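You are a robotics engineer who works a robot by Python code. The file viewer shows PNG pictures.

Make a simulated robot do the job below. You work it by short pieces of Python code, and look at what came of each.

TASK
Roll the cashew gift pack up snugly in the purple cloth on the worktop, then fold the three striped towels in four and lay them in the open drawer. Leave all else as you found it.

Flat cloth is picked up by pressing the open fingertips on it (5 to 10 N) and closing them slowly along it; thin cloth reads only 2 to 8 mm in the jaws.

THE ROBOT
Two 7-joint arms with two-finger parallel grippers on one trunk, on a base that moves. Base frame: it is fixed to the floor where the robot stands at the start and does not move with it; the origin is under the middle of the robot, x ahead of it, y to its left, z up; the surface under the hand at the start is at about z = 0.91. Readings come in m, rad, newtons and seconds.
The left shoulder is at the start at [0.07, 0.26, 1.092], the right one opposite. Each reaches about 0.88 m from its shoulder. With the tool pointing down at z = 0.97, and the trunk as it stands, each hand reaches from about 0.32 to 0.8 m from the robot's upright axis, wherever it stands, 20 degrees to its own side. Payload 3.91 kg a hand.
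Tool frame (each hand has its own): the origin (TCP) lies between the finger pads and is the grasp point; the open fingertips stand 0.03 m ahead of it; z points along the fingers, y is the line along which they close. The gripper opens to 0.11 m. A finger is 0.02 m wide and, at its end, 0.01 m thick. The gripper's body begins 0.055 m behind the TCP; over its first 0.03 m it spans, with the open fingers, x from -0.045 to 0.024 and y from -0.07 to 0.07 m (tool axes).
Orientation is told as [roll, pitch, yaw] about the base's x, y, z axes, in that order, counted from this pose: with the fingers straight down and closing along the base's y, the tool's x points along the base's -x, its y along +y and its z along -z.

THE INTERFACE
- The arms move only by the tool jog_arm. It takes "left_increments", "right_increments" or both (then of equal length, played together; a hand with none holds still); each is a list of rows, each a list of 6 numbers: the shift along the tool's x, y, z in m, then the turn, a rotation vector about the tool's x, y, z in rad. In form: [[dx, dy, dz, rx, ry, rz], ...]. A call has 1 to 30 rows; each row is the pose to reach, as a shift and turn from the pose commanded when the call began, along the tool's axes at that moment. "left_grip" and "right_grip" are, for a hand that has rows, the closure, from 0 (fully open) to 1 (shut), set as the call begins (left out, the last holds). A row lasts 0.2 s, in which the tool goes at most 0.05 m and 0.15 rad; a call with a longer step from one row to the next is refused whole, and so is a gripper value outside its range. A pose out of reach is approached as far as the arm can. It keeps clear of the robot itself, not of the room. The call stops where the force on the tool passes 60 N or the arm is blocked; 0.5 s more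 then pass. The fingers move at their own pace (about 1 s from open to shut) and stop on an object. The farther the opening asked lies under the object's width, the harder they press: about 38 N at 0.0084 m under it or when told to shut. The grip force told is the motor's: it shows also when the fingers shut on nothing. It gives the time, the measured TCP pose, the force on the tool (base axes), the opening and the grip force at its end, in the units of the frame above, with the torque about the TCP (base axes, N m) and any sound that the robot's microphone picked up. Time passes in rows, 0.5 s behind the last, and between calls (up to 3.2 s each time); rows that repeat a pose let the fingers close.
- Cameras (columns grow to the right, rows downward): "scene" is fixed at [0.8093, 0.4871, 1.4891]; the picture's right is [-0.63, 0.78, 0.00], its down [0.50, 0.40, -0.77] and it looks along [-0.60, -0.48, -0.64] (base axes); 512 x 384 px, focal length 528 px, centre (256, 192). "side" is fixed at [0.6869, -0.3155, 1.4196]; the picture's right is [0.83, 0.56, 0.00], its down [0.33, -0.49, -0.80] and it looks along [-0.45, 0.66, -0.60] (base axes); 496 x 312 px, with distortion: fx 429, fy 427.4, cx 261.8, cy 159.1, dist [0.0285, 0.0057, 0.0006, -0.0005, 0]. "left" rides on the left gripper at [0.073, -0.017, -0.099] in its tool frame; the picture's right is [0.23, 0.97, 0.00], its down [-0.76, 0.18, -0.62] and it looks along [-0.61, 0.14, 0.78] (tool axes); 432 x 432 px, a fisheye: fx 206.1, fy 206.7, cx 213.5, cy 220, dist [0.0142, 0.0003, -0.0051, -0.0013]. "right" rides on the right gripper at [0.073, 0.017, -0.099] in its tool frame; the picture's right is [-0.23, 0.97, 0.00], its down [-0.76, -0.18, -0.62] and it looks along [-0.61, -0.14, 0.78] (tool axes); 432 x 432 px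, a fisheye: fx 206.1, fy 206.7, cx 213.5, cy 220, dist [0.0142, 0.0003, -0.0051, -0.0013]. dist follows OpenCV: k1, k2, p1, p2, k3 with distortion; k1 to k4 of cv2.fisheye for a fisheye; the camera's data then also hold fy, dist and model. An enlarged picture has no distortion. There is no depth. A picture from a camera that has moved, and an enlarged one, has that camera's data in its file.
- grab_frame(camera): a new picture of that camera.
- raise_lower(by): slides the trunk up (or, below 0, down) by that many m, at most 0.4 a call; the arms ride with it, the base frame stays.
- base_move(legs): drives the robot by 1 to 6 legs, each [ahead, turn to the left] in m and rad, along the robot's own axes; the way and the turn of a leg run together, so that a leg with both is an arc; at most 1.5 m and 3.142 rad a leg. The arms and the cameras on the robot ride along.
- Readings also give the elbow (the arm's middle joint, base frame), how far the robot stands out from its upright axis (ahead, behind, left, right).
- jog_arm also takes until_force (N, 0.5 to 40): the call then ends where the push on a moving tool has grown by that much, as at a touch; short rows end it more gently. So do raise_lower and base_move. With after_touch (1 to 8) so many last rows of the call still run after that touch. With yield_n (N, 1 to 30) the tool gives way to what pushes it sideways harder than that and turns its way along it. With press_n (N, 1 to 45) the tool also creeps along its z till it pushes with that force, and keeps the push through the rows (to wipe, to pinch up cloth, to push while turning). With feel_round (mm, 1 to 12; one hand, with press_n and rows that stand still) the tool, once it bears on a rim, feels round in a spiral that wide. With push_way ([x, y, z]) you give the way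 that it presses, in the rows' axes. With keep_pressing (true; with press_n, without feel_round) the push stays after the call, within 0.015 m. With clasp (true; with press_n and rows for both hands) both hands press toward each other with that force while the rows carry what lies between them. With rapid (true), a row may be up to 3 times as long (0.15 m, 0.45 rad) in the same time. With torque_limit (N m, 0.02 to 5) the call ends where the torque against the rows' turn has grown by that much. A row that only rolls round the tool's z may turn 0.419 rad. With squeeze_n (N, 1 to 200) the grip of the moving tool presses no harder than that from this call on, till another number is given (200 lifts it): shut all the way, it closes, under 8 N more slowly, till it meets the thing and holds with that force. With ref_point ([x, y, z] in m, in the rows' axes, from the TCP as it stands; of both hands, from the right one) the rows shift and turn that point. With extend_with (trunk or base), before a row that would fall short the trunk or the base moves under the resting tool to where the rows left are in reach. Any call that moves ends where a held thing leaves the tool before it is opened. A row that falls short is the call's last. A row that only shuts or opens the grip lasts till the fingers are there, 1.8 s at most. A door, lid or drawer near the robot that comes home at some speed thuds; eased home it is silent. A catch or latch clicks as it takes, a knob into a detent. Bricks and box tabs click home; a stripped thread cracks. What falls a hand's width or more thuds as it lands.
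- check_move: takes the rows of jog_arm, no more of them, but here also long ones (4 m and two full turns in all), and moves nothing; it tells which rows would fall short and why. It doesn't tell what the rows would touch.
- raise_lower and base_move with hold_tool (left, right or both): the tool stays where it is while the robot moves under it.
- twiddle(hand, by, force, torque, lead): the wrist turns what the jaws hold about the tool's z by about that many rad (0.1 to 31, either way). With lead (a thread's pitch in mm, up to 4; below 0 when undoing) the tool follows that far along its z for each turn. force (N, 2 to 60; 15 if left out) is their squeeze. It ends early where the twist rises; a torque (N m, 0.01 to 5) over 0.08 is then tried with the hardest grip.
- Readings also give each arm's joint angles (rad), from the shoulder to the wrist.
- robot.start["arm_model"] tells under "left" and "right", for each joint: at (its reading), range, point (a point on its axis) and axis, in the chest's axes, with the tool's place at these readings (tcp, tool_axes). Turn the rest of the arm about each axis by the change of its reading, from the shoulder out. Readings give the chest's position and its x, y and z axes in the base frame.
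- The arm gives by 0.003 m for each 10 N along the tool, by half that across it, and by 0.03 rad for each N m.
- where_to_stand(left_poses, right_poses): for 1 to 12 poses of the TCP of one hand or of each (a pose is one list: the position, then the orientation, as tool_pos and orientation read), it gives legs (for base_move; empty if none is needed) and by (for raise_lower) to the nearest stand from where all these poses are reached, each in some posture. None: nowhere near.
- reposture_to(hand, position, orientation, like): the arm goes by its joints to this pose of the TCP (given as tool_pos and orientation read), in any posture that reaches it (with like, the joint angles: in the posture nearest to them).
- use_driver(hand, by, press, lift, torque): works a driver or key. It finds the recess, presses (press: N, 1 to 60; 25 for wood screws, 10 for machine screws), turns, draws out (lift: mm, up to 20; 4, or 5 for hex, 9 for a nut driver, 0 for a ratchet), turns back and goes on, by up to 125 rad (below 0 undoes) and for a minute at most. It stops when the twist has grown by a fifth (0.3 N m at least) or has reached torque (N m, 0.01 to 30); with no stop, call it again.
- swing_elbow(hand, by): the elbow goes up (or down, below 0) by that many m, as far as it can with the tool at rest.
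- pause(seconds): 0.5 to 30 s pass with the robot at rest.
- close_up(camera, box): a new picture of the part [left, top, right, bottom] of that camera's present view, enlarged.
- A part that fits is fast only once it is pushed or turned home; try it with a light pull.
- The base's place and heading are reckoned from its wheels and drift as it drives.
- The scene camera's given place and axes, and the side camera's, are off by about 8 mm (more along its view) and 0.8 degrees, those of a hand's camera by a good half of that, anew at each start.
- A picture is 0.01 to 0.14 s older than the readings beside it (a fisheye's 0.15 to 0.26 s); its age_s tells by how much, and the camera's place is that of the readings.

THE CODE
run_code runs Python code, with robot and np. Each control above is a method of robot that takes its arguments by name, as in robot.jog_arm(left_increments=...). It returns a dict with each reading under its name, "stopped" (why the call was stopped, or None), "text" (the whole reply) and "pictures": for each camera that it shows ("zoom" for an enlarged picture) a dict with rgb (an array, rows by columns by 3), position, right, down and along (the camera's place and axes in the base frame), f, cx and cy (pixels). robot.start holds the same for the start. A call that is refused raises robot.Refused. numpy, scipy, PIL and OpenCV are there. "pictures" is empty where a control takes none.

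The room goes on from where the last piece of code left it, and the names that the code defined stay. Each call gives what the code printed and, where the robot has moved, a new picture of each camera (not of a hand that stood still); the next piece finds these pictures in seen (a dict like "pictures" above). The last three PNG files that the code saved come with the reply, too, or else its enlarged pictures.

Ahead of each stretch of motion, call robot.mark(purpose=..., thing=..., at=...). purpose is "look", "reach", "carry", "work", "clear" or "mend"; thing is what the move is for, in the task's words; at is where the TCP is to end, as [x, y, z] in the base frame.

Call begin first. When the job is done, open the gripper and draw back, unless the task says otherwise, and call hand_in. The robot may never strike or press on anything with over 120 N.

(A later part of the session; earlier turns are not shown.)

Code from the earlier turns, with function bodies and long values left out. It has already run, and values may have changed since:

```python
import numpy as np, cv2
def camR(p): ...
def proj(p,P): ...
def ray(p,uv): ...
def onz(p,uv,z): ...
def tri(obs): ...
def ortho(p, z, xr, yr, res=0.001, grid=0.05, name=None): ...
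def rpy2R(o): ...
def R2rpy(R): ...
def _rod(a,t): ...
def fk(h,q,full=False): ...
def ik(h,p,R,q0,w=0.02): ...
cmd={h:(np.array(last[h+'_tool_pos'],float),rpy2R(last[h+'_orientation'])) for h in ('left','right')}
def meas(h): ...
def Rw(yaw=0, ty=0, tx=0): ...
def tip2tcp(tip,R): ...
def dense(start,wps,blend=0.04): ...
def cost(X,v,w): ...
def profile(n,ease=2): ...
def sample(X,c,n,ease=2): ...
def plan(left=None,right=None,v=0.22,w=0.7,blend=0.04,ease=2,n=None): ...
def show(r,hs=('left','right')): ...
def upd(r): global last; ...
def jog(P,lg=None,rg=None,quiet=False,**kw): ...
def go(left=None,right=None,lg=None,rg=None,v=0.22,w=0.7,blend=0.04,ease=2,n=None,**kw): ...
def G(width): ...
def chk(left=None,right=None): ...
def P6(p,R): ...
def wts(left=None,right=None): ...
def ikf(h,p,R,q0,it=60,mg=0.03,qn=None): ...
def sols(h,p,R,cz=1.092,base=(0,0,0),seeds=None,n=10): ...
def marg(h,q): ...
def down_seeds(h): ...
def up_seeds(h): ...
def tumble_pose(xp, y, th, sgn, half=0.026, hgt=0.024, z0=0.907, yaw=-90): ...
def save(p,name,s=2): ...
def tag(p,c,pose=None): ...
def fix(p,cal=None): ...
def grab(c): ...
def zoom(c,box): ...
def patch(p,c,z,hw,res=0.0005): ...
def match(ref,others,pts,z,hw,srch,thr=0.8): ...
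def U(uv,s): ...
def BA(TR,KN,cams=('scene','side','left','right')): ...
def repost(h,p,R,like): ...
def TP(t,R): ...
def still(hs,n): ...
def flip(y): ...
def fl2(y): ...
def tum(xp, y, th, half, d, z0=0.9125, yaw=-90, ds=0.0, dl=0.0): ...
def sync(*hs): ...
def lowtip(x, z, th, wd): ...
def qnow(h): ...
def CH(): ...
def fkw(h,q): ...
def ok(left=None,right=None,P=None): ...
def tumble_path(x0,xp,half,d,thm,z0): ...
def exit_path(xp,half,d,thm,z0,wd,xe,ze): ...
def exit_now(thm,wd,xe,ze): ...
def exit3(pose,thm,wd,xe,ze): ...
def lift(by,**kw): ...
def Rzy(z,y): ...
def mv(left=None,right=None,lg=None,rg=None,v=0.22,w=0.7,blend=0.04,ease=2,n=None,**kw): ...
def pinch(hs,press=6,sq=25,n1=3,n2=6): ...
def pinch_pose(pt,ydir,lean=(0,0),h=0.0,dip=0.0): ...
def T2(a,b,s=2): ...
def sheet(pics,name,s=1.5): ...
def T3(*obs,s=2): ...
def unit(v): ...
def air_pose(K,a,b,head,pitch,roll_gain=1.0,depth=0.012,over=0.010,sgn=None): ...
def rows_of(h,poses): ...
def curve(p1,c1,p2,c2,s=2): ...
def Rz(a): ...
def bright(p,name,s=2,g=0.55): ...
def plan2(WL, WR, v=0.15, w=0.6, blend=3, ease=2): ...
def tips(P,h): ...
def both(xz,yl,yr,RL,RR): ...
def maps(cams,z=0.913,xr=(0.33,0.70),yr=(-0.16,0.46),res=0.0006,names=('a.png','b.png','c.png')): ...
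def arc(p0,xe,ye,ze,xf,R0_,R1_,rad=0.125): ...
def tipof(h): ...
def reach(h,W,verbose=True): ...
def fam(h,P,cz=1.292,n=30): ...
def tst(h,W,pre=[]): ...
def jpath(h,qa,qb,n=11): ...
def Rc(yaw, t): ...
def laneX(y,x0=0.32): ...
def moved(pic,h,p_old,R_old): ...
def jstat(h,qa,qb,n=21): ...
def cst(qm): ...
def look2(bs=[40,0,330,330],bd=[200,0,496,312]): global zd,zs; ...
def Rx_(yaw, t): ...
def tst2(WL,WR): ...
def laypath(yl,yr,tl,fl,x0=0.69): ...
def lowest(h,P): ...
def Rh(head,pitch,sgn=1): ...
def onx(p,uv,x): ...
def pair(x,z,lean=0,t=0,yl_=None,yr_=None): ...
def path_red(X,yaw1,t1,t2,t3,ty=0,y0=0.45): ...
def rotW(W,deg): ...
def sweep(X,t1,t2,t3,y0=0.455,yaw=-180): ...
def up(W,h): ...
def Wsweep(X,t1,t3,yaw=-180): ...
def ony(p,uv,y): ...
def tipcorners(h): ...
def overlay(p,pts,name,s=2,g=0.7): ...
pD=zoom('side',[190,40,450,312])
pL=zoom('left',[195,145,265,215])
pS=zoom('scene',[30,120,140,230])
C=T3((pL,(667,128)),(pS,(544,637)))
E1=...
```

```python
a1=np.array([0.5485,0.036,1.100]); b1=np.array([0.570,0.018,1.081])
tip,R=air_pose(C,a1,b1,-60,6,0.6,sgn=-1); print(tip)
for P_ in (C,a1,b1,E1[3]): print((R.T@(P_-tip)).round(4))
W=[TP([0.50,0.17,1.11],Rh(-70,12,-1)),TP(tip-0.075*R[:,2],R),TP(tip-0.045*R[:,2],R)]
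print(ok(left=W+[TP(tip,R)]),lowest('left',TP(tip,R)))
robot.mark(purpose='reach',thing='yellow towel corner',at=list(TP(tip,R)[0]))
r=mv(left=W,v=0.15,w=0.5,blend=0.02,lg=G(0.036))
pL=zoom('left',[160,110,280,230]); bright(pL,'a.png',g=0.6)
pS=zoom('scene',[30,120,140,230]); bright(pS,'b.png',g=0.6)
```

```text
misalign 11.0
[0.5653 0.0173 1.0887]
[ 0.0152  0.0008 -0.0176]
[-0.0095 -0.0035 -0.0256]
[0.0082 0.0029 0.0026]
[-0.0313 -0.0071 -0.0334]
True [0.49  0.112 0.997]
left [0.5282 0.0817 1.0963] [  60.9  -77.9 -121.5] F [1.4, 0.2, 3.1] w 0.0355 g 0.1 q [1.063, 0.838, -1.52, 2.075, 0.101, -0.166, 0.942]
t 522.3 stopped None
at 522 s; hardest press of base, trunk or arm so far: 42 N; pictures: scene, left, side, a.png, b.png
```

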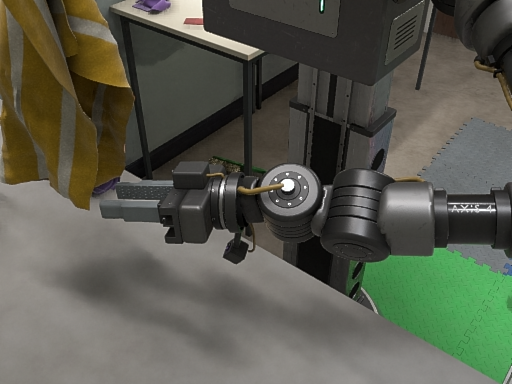

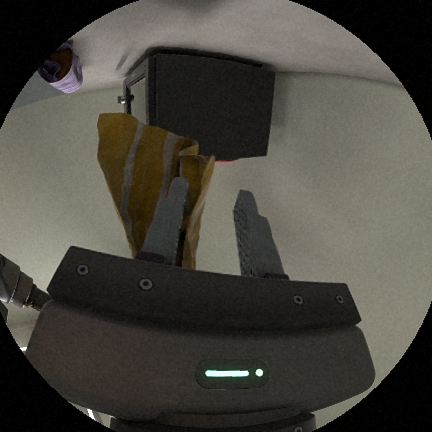

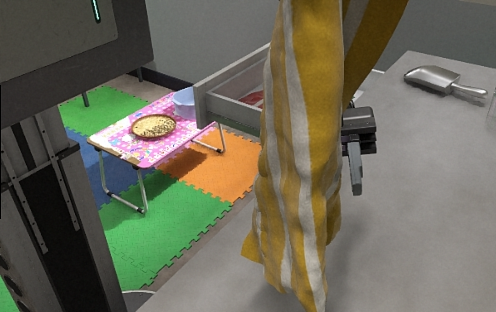

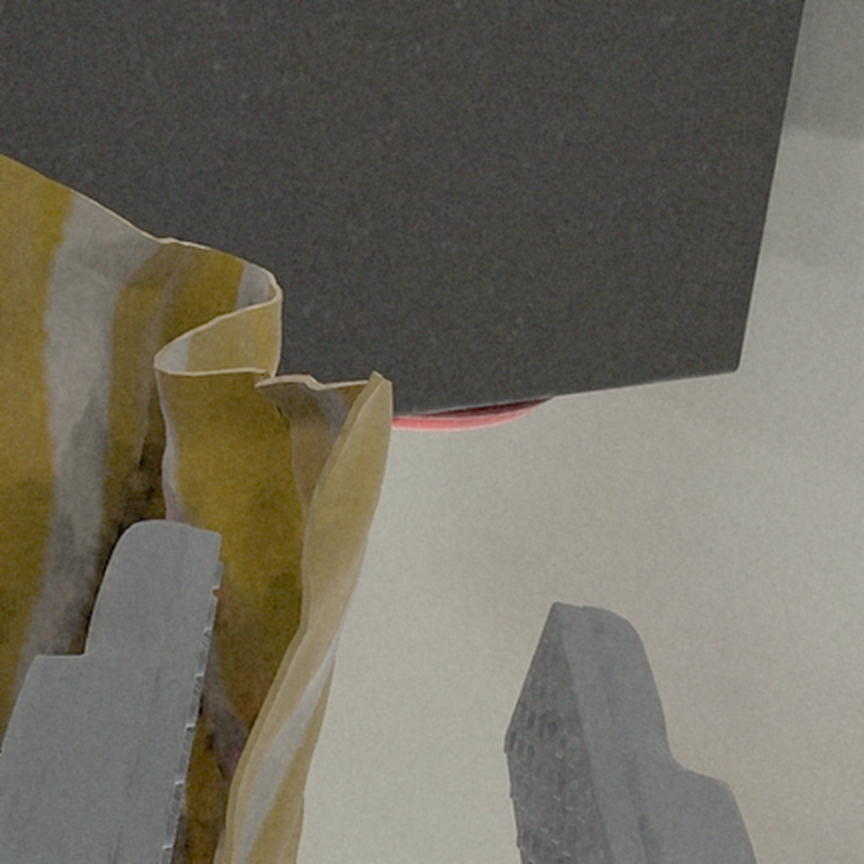

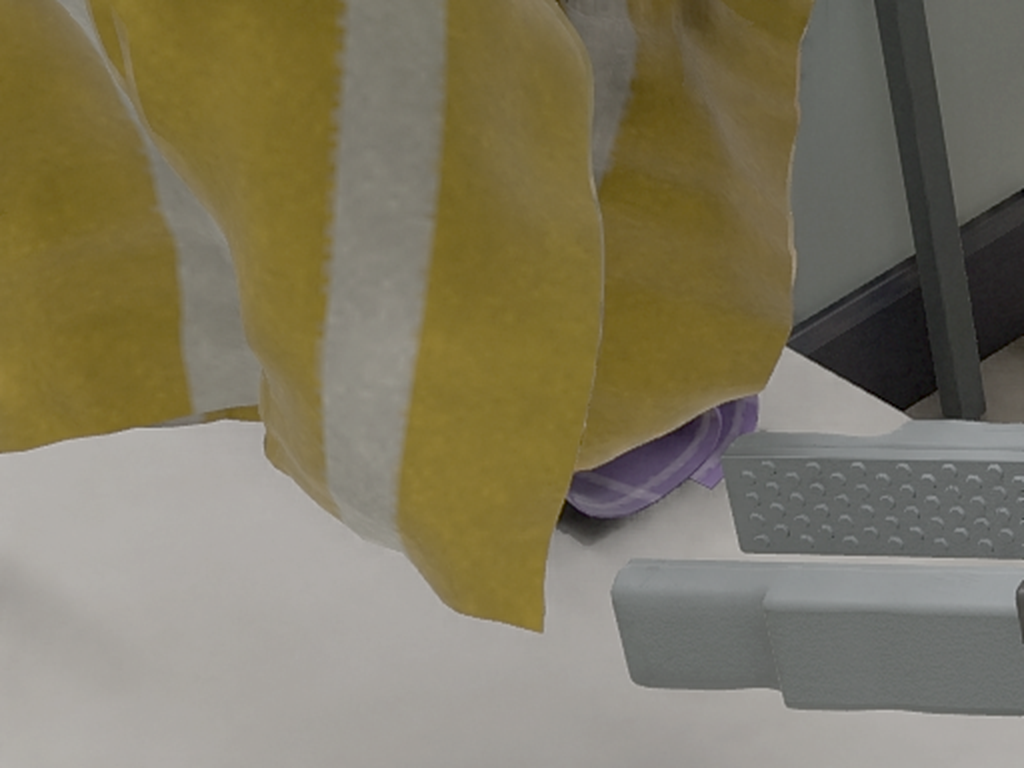

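```python
C=T3((pL,(376,371)),(pS,(543,631)))
b1=T3((pL,(391,383)),(pS,(455,612)))
E1=curve(pL,[(355,405),(330,455),(310,510),(302,580)],pS,[(543,631),(548,555),(570,490),(590,400),(603,300),(597,180)])
print([(R.T@(x-tip)).round(4) for x in (C,b1,*E1)])
c=R.T@(C-tip); e=R.T@(E1[1]-tip)
tip2=tip+R@np.array([c[0]-0.012,(c[1]+e[1])/2,(c[2]+e[2])/2+0.023]); print(tip2)
assert np.linalg.norm(tip2-tip)<0.015
r=mv(left=[TP(tip2,R)],v=0.08,quiet=True)
r=jog(still(['left'],3),lg=1.0,squeeze_n=30)
pS=zoom('scene',[30,120,170,240]); bright(pS,'b.png',g=0.6)
```

```text
[0.5573 0.0309 1.0712] [0. 0.]
[0.5664 0.02   1.0762] [0.0003 0.0003]
(355, 405) [545. 604.] [0.5551 0.0298 1.0753] 0.0001
(330, 455) [547. 566.] [0.5522 0.0287 1.0816] 0.0002
(310, 510) [556. 532.] [0.5493 0.0294 1.0879] 0.0001
(302, 580) [568. 496.] [0.5467 0.032  1.0959] 0.0
[array([ 0.0187, -0.0037, -0.0138]), array([ 0.0128, -0.0002, -0.0004]), array([ 0.0142, -0.0054, -0.0144]), array([ 0.0076, -0.0072, -0.0156]), array([ 0.0012, -0.0083, -0.0183]), array([-0.0064, -0.0077, -0.0226])]
[0.5655 0.0088 1.0803]
left [0.5508 0.035  1.0839] [  61.5  -77.5 -122. ] F [1.2, 0.2, 2.9] w 0.002 g 28.5 q [1.073, 0.693, -1.536, 1.965, 0.11, -0.204, 0.929]
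t 525.9 stopped None
at 526 s; hardest press of base, trunk or arm so far: 42 N; pictures: scene, left, side, b.png
```

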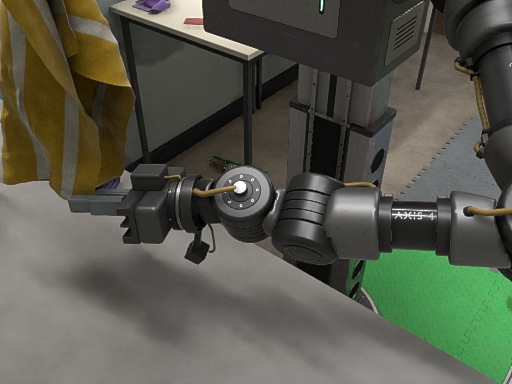

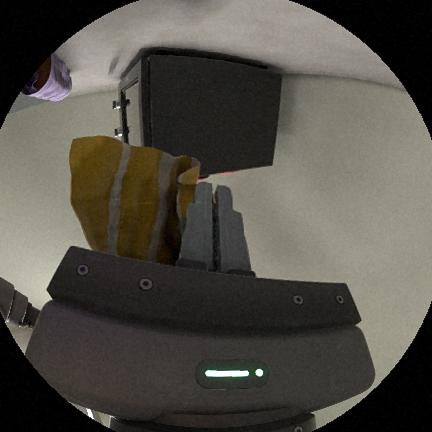

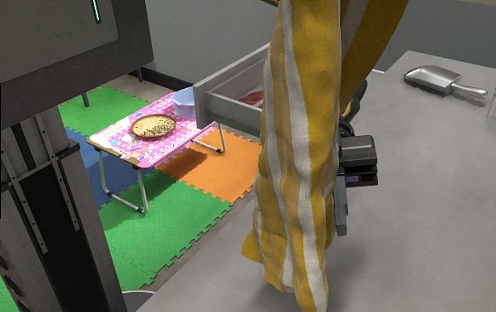

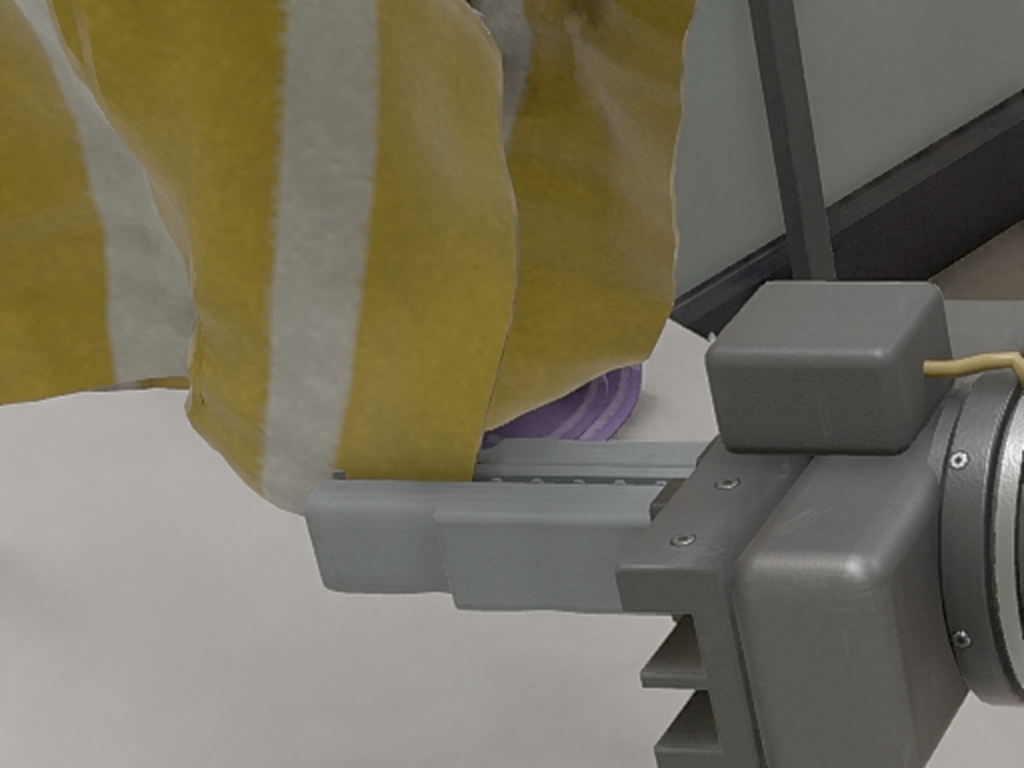

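```python
WL=[TP([0.535,0.12,1.17],Rh(-78,22,-1)),TP([0.50,0.21,1.35],Rw(-90,0,-44))]
WR=[TP([0.48,-0.04,1.41],Rw(-195,0,26)),TP([0.45,-0.07,1.31],Rw(-215,0,32))]
P=plan2(WL,WR,v=0.16,w=0.6); assert ok(P=P)
print([round(float(np.linalg.norm((a[0]+0.03*a[1][:,2])-(b[0]+0.03*b[1][:,2]))),3) for a,b in zip(P['left'],P['right'])])
robot.mark(purpose='work',thing='yellow towel',at=list(WL[-1][0]))
r=jog(P)
look2([0,0,400,330],[150,0,496,312])
```

```text
[0.361, 0.346, 0.326, 0.31, 0.299, 0.288, 0.272, 0.257, 0.248, 0.247, 0.254, 0.267, 0.28, 0.287]
left [0.5004 0.2306 1.3713] [  0.1 -43.9 -89.9] F [0.5, -0.6, 1.0] w 0.0019 g 28.5 q [2.208, 0.834, -1.613, 1.639, -1.197, 0.915, 1.22]
right [ 0.4504 -0.0859  1.3354] [-26.9 -17.8 149.2] F [0.3, -0.2, -0.2] w 0.0027 g 37.7 q [2.194, 0.597, -1.52, 1.927, -1.093, 0.663, 0.756]
t 529.2 stopped None
at 529 s; hardest press of base, trunk or arm so far: 42 N; pictures: scene, right, left, side, a.png, b.png
```

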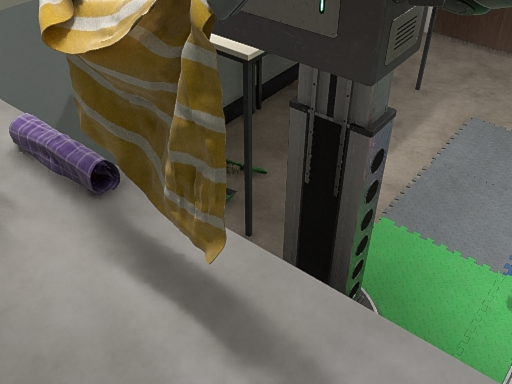

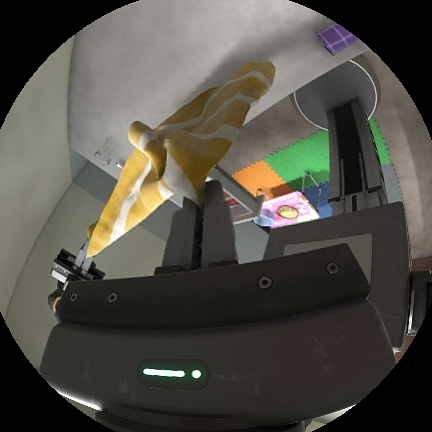

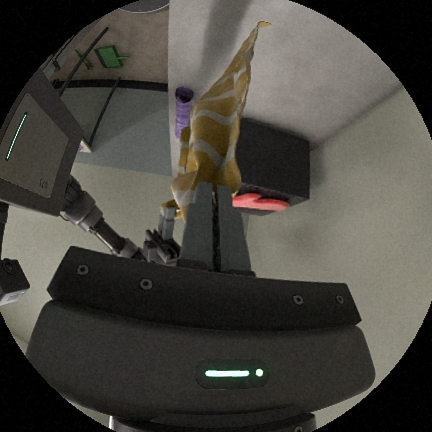

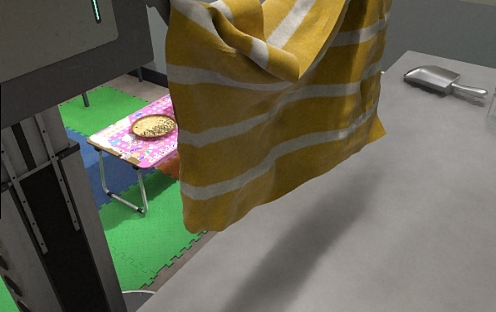

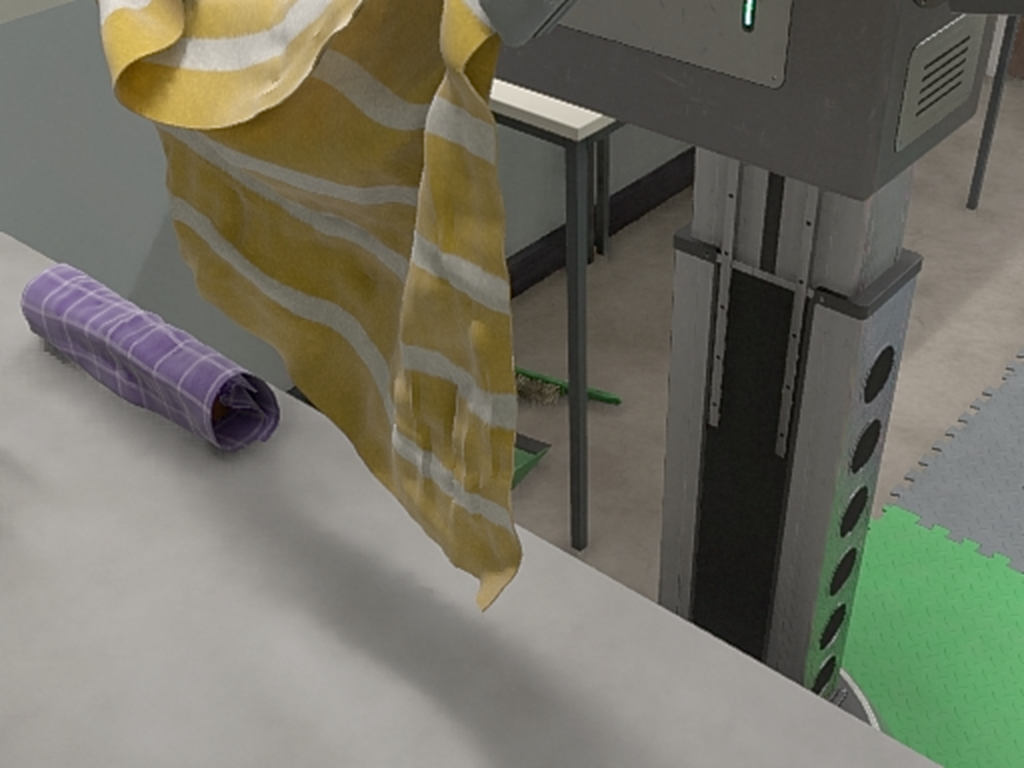

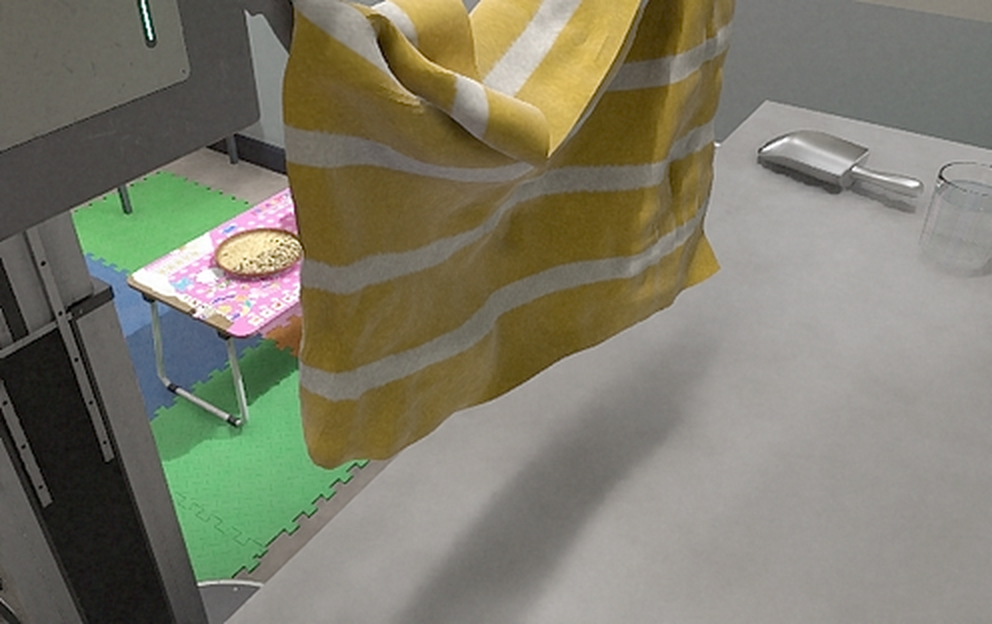

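```python
for tl in (26,30,34,38):
    WL=[TP([0.50,0.21,1.37],Rw(-90,0,-42)),TP([0.49,0.21,1.42],Rw(-115,0,-max(34,tl))),TP([0.48,0.20,1.44],Rw(-175,0,-tl)),TP([0.48,0.19,1.44],Rw(-240,0,-tl))]
    WR=[TP([0.45,-0.085,1.325],Rw(-215,0,32)),TP([0.44,-0.13,1.29],Rw(-240,0,45)),TP([0.45,-0.10,1.18],Rw(-270,0,62)),TP([0.46,-0.03,1.11],Rh(80,16,-1))]
    P=plan2(WL,WR,v=0.14,w=0.55,ease=3); P={h:[cmd[h]]*2+P[h] for h in P}
    if ok(P=P): break
else: raise RuntimeError
print(tl,len(P['left']))
robot.mark(purpose='reach',thing='yellow towel, second corner',at=list(WR[-1][0]))
r=jog(P,rg=G(0.04)); print(r['right_elbow'])
```

```text
26 31
left [0.4795 0.2034 1.4675] [ 13.5  22.5 122.9] F [0.5, -0.1, 0.2] w 0.0019 g 28.7 q [2.724, 0.435, -2.25, 1.431, -1.073, 1.283, -1.438]
right [ 0.4554 -0.0589  1.1188] [  0.4 -73.7  79.7] F [0.5, -0.1, 0.7] w 0.0398 g 0.1 q [1.236, 0.887, -1.494, 2.204, -0.271, -0.003, 1.283]
t 540.7 stopped None
[0.326, -0.53, 1.208]
at 541 s; hardest press of base, trunk or arm so far: 42 N; pictures: scene, right, left, side
```

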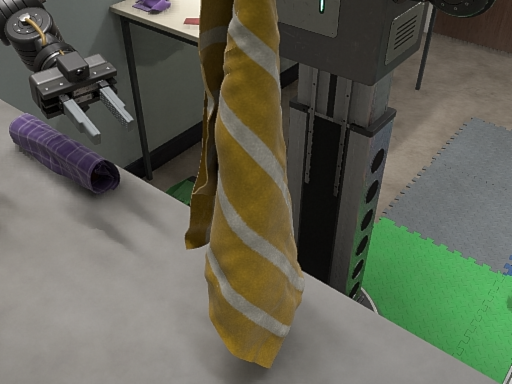

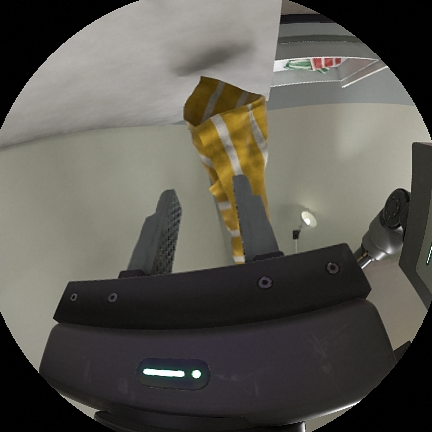

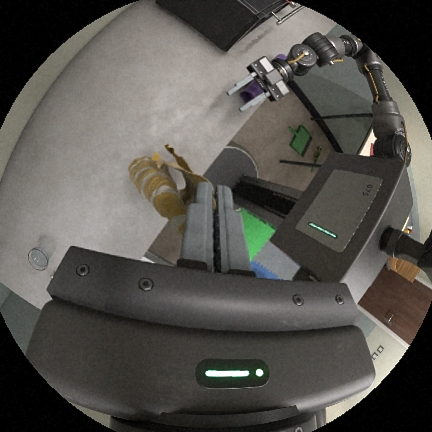

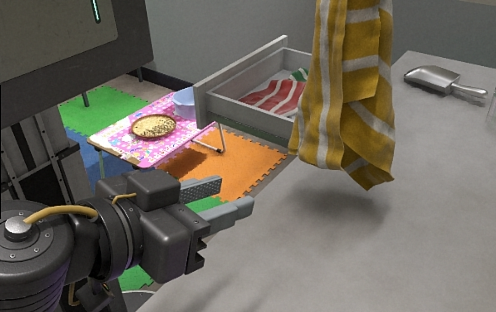

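```python
pR=zoom('right',[110,50,320,260]); bright(pR,'a.png',g=0.7)
pS=zoom('scene',[80,0,400,384]); bright(pS,'b.png',g=0.7)
pD=zoom('side',[220,0,460,230]); bright(pD,'c.png',g=0.7)
```

```text
at 543 s; hardest press of base, trunk or arm so far: 42 N; pictures: a.png, b.png, c.png
```

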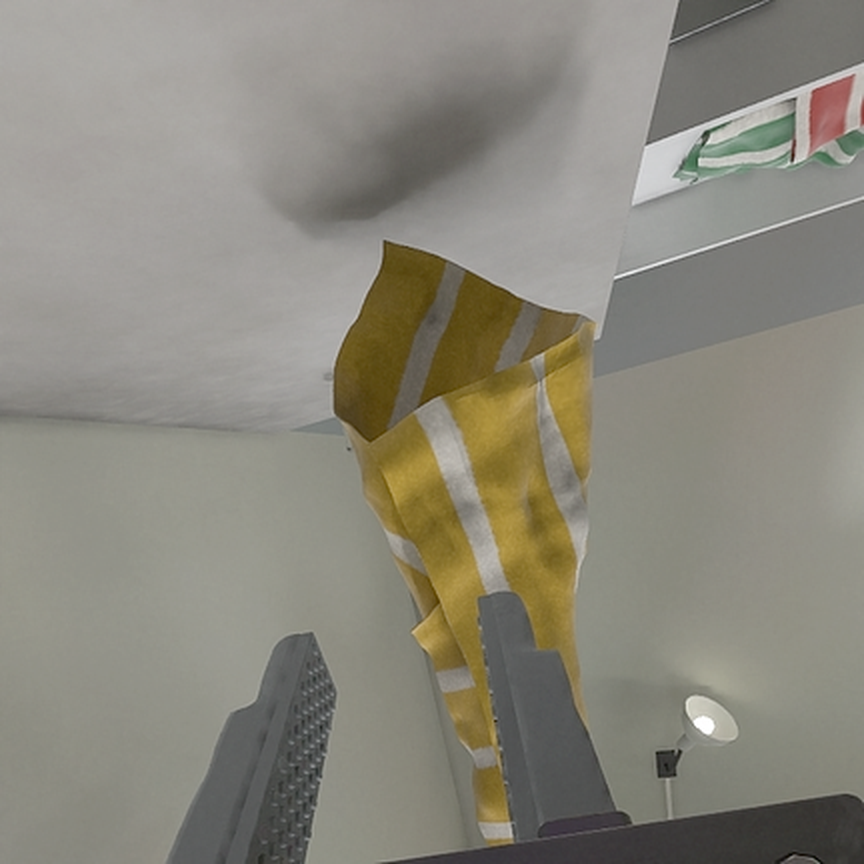

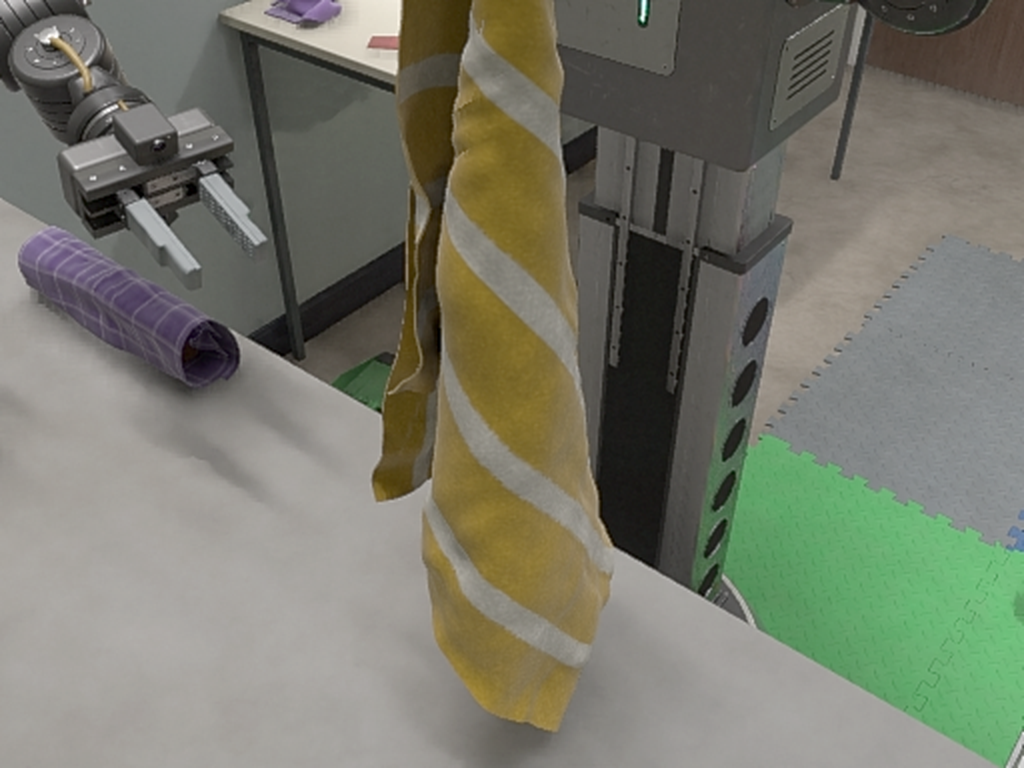

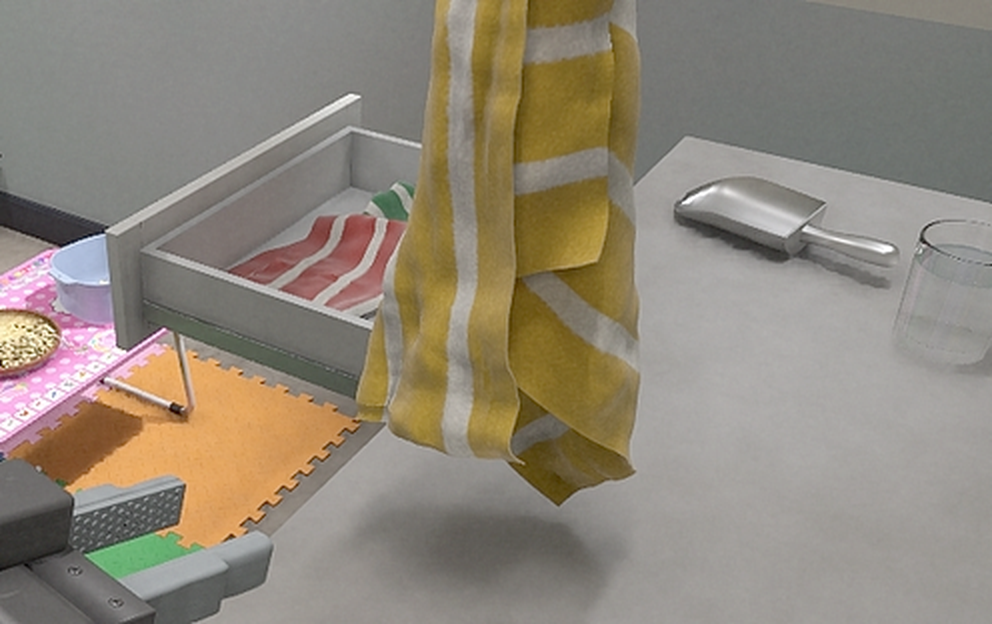

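```python
K=T3((pR,(370,443)),(pS,(377,501)),(pD,(522,463)))
b=T3((pR,(415,413)),(pS,(411,492)),(pD,(470,457)))
b2=T3((pR,(442,397)),(pD,(443,454)))
b3=T3((pR,(531,358)),(pD,(383,421)))
print(np.degrees(np.arctan2(*(K-b)[1::-1])),np.degrees(np.arctan2(*(K-b2)[1::-1])),np.degrees(np.arctan2(*(b2-b3)[1::-1])))
for y in (-265,-275,-285,-300): print(y,tst('left',[TP([0.48,0.19,1.44],Rw(y,0,-26))]))
```

```text
[0.514  0.1559 1.0465] [0.0015 0.0011 0.001 ]
[0.4866 0.1576 1.0369] [0.001  0.0025 0.0018]
[0.4704 0.1544 1.0349] [0.0001 0.0001]
[0.4253 0.1686 1.0286] [0.0013 0.0013]
-3.532978595556862 1.990690710735568 -17.550494288254082
-265 OK
-275 OK
-285 OK
-300 OK
at 546 s; hardest press of base, trunk or arm so far: 42 N; pictures: scene, side
```

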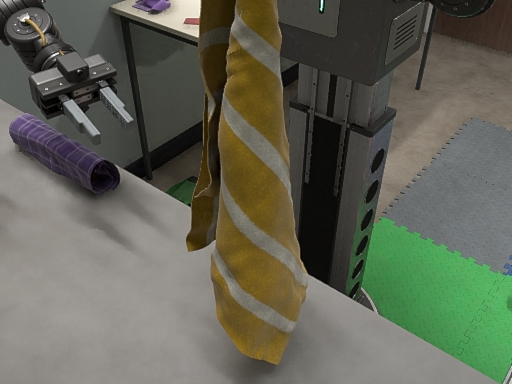

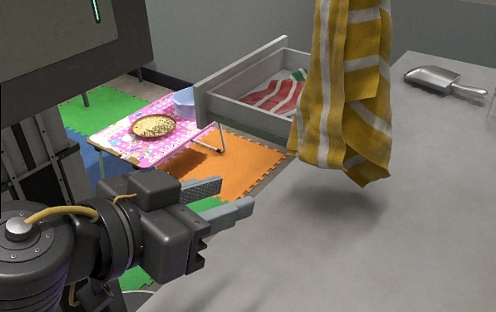

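```python
W=[TP([0.485,0.19,1.445],Rw(-275,0,-26)),TP([0.49,0.19,1.445],Rw(-310,0,-26))]
robot.mark(purpose='work',thing='yellow towel',at=list(W[-1][0]))
r=mv(left=W,w=0.45,ease=3)
```

```text
left [0.4896 0.2035 1.4718] [-17.5  19.5  47. ] F [0.7, -0.2, 0.4] w 0.0019 g 28.6 q [2.768, 0.398, -2.4, 1.428, -0.805, 1.346, -2.512]
t 549.4 stopped None
at 549 s; hardest press of base, trunk or arm so far: 42 N; pictures: scene, left, side
```

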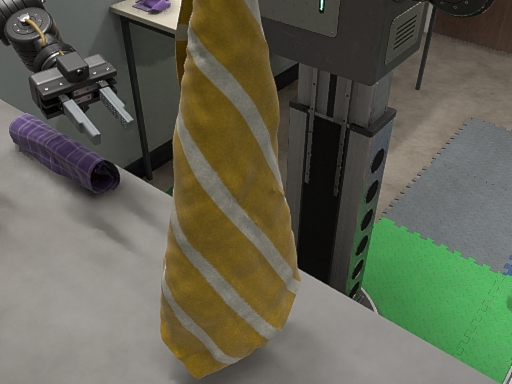

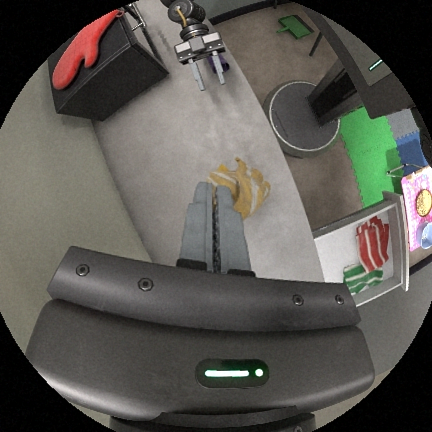

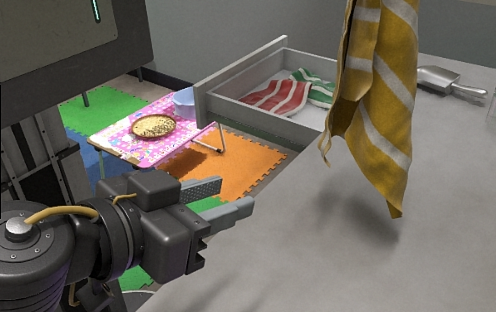

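```python
pR=zoom('right',[160,70,290,200]); bright(pR,'a.png',g=0.7)
pS=zoom('scene',[160,150,330,320]); bright(pS,'b.png',g=0.7)
pD=zoom('side',[260,80,410,200]); bright(pD,'c.png',g=0.7)
```

```text
at 551 s; hardest press of base, trunk or arm so far: 42 N; pictures: a.png, b.png, c.png
```

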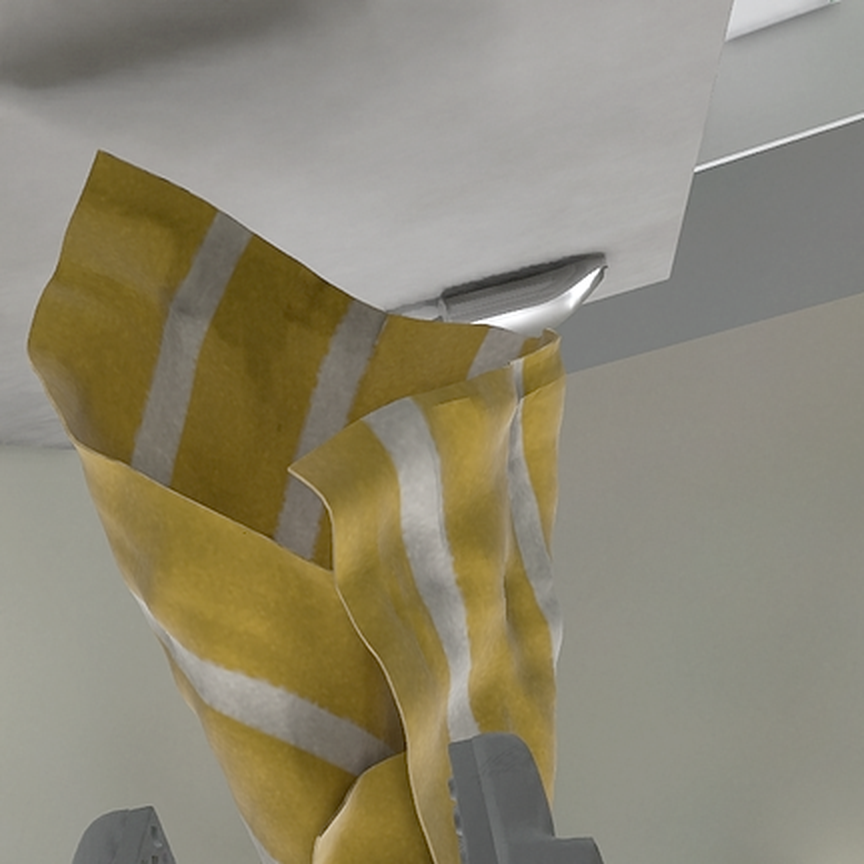

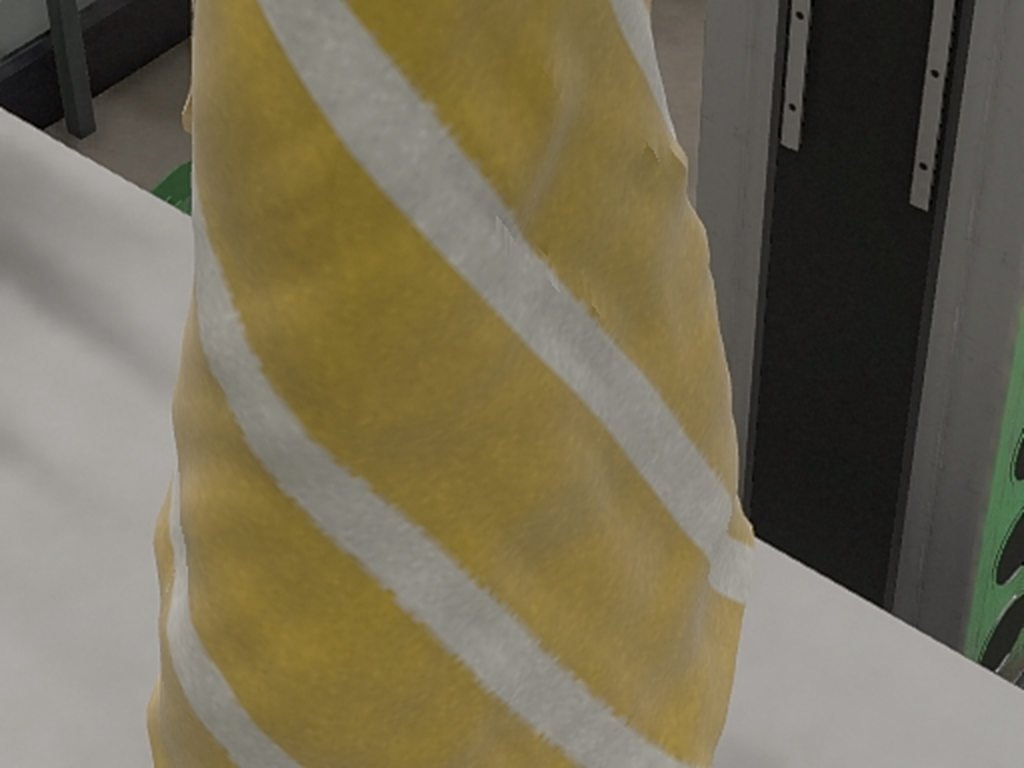

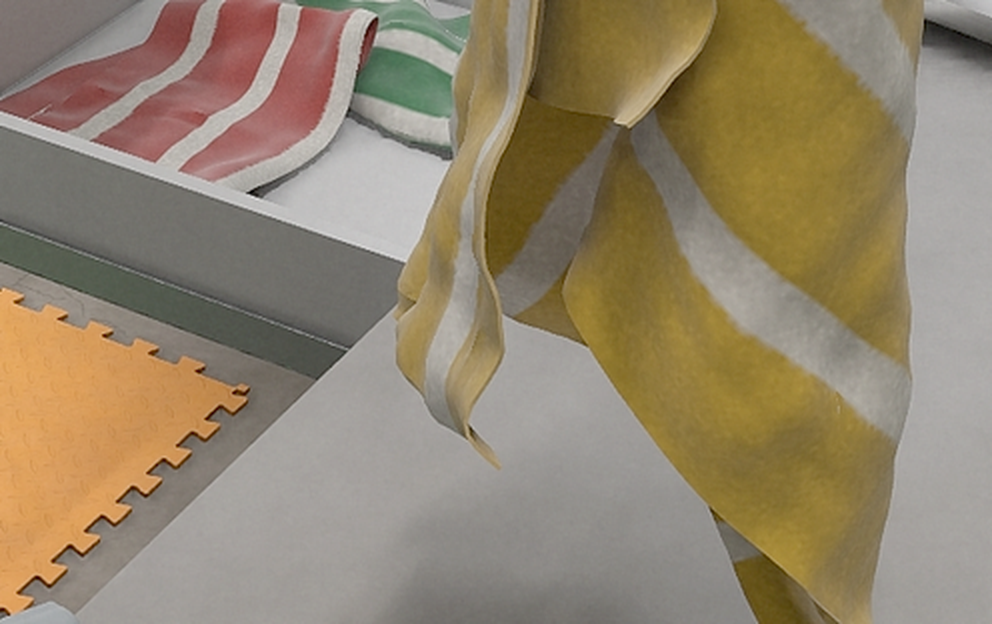

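```python
K=T3((pR,(288,468)),(pD,(500,468)))
b1=T3((pR,(364,420)),(pD,(452,433)))
b2=T3((pR,(410,397)),(pD,(427,405)))
E1=curve(pR,[(310,482),(328,505),(333,550),(336,590),(355,630),(380,665),(400,720)],pD,[(500,468),(485,445),(468,422),(485,385),(503,350),(499,305),(486,265),(484,220),(500,150),(520,90)])
print(np.degrees(np.arctan2(*(K-b1)[1::-1])),np.degrees(np.arctan2(*(b1-b2)[1::-1])))
```

```text
[0.5012 0.1474 1.049 ] [0.0005 0.0005]
[0.4797 0.1629 1.0415] [0.0002 0.0002]
[0.4666 0.174  1.0384] [0.0009 0.0009]
(310, 482) [483. 443.] [0.4955 0.1479 1.0544] 0.0001
(328, 505) [469. 421.] [0.4914 0.1458 1.0614] 0.0
(333, 550) [487. 381.] [0.4936 0.1496 1.0732] 0.0001
(336, 590) [503. 347.] [0.4959 0.1514 1.0841] 0.0
(355, 630) [498. 303.] [0.4929 0.1519 1.0965] 0.0001
(380, 665) [486. 261.] [0.4878 0.1519 1.1078] 0.0001
(400, 720) [489. 197.] [0.4857 0.1537 1.1254] 0.0001
-35.83044374483296 -40.23999887325246
at 551 s; hardest press of base, trunk or arm so far: 42 N; pictures: none, as the robot has not moved
```

```python
R=Rh(108,10,-1); tip=np.array([0.477,0.166,1.054])
for P_ in (K,b1,b2,*E1[:4]): print((R.T@(P_-tip)).round(4))
W=[TP([0.49,0.05,1.085],Rh(96,13,-1)),TP(tip-0.07*R[:,2],R),TP(tip-0.04*R[:,2],R)]
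print(ok(right=W+[TP(tip,R)]),lowest('right',TP(tip,R)))
robot.mark(purpose='reach',thing='yellow towel, second corner',at=list(TP(tip,R)[0]))
r=mv(right=W,v=0.13,w=0.45,blend=0.02,rg=G(0.046)); print(r['right_elbow'],[l for l in r['text'].split('\n') if 'lean' in l or 'chest pos' in l])
pR=zoom('right',[150,90,280,220]); bright(pR,'a.png',g=0.7)
pD=zoom('side',[280,110,390,200]); bright(pD,'b.png',g=0.7)
```

```text
[ 0.0092 -0.0173 -0.0239]
[ 0.013  -0.0016 -0.0015]
[0.0135 0.0074 0.0134]
[ 0.0036 -0.012  -0.0227]
[-0.0032 -0.0074 -0.0246]
[-0.0153 -0.0107 -0.0238]
[-0.0262 -0.0135 -0.0247]
True [0.518 0.049 0.976]
right [0.4988 0.1001 1.0659] [ -0.1 -79.8 108.2] F [0.8, -0.4, 0.4] w 0.0457 g 0.1 q [1.244, 0.325, -1.578, 1.475, -0.319, 0.625, 1.052]
t 553.1 stopped None
[0.424, -0.346, 1.174] ['chest position: [0.0004, 0.0001, 1.2923]']
at 553 s; hardest press of base, trunk or arm so far: 42 N; pictures: scene, right, side, a.png, b.png
```

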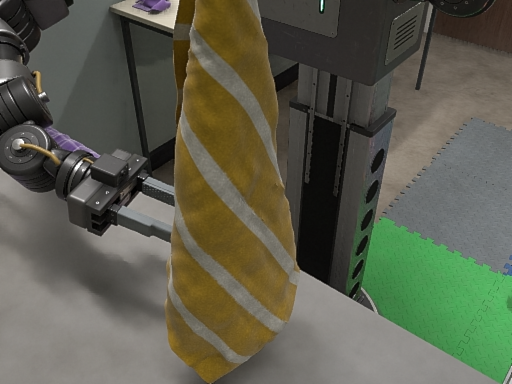

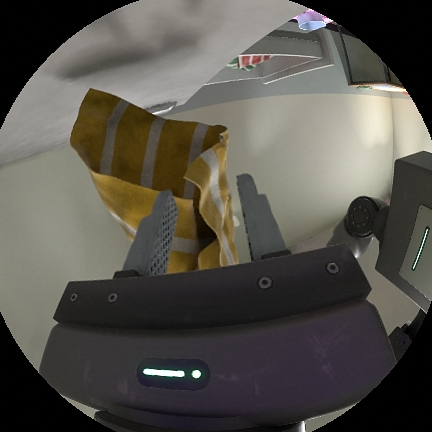

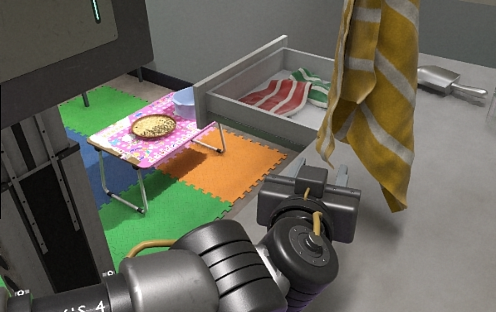

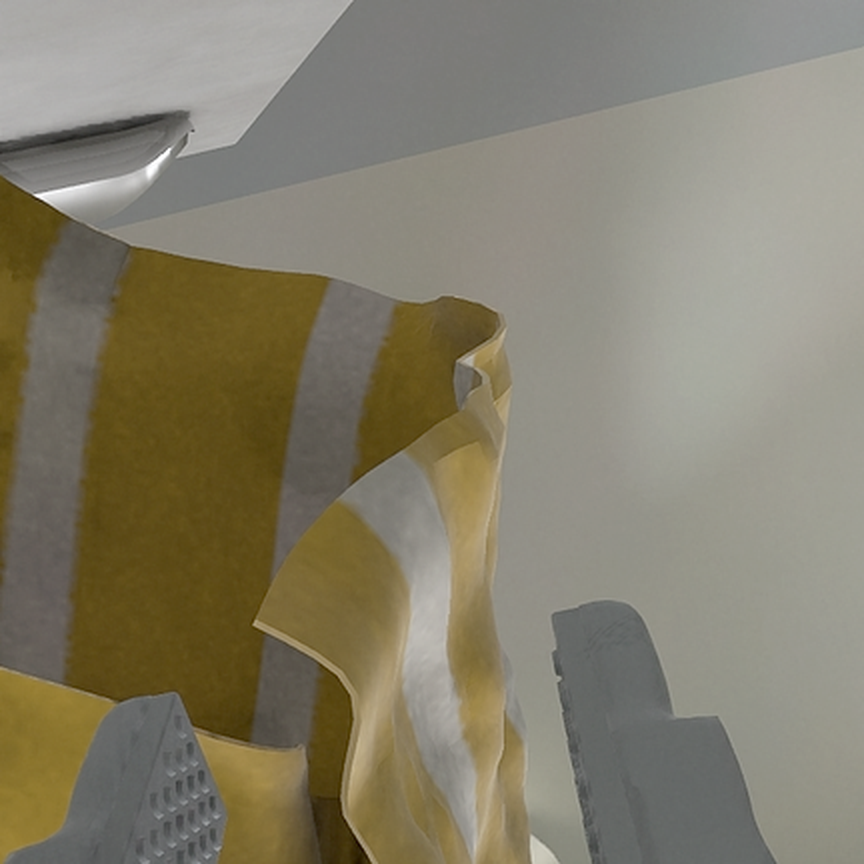

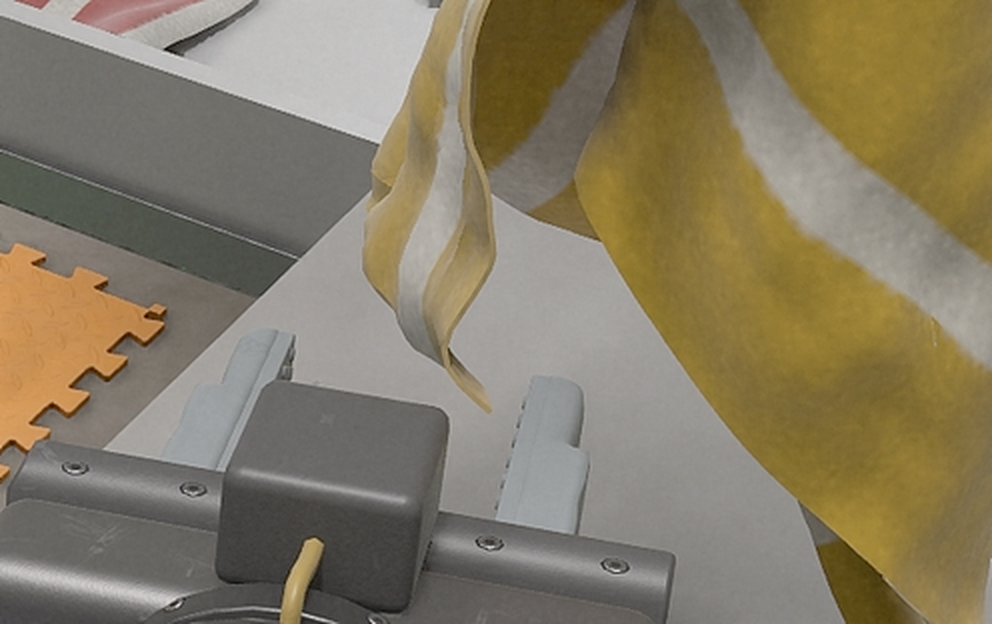

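```python
K=T3((pR,(254,624)),(pD,(491,412)))
b1=T3((pR,(337,500)),(pD,(428,357)))
e1=T3((pR,(352,700)),(pD,(447,350)))
print([(R.T@(x-tip)).round(4) for x in (K,b1,e1)])
c=R.T@(K-tip); e=R.T@(e1-tip)
tip2=tip+R@np.array([c[0]-0.008,e[1]+0.002,c[2]+0.023]); print(tip2); assert np.linalg.norm(tip2-tip)<0.015
r=mv(right=[TP(tip2,R)],v=0.08,quiet=True)
r=jog(still(['right'],4),rg=1.0,squeeze_n=30)
pD=zoom('side',[280,100,390,190]); bright(pD,'b.png',g=0.7)
```

```text
[0.4992 0.1472 1.0489] [0.0002 0.0002]
[0.478  0.167  1.0404] [0.0024 0.0024]
[0.4894 0.1441 1.0623] [0.0001 0.0001]
[array([ 0.0093, -0.0153, -0.0234]), array([ 0.0133, -0.0012,  0.003 ]), array([-0.0039, -0.005 , -0.0258])]
[0.4801 0.1663 1.0528]
right [0.4897 0.1378 1.058 ] [  0.4 -79.9 107.7] F [0.7, -0.3, 0.4] w 0.0019 g 38.1 q [1.222, 0.241, -1.576, 1.433, -0.318, 0.579, 1.045]
t 556.7 stopped None
at 557 s; hardest press of base, trunk or arm so far: 42 N; pictures: scene, right, side, b.png
```

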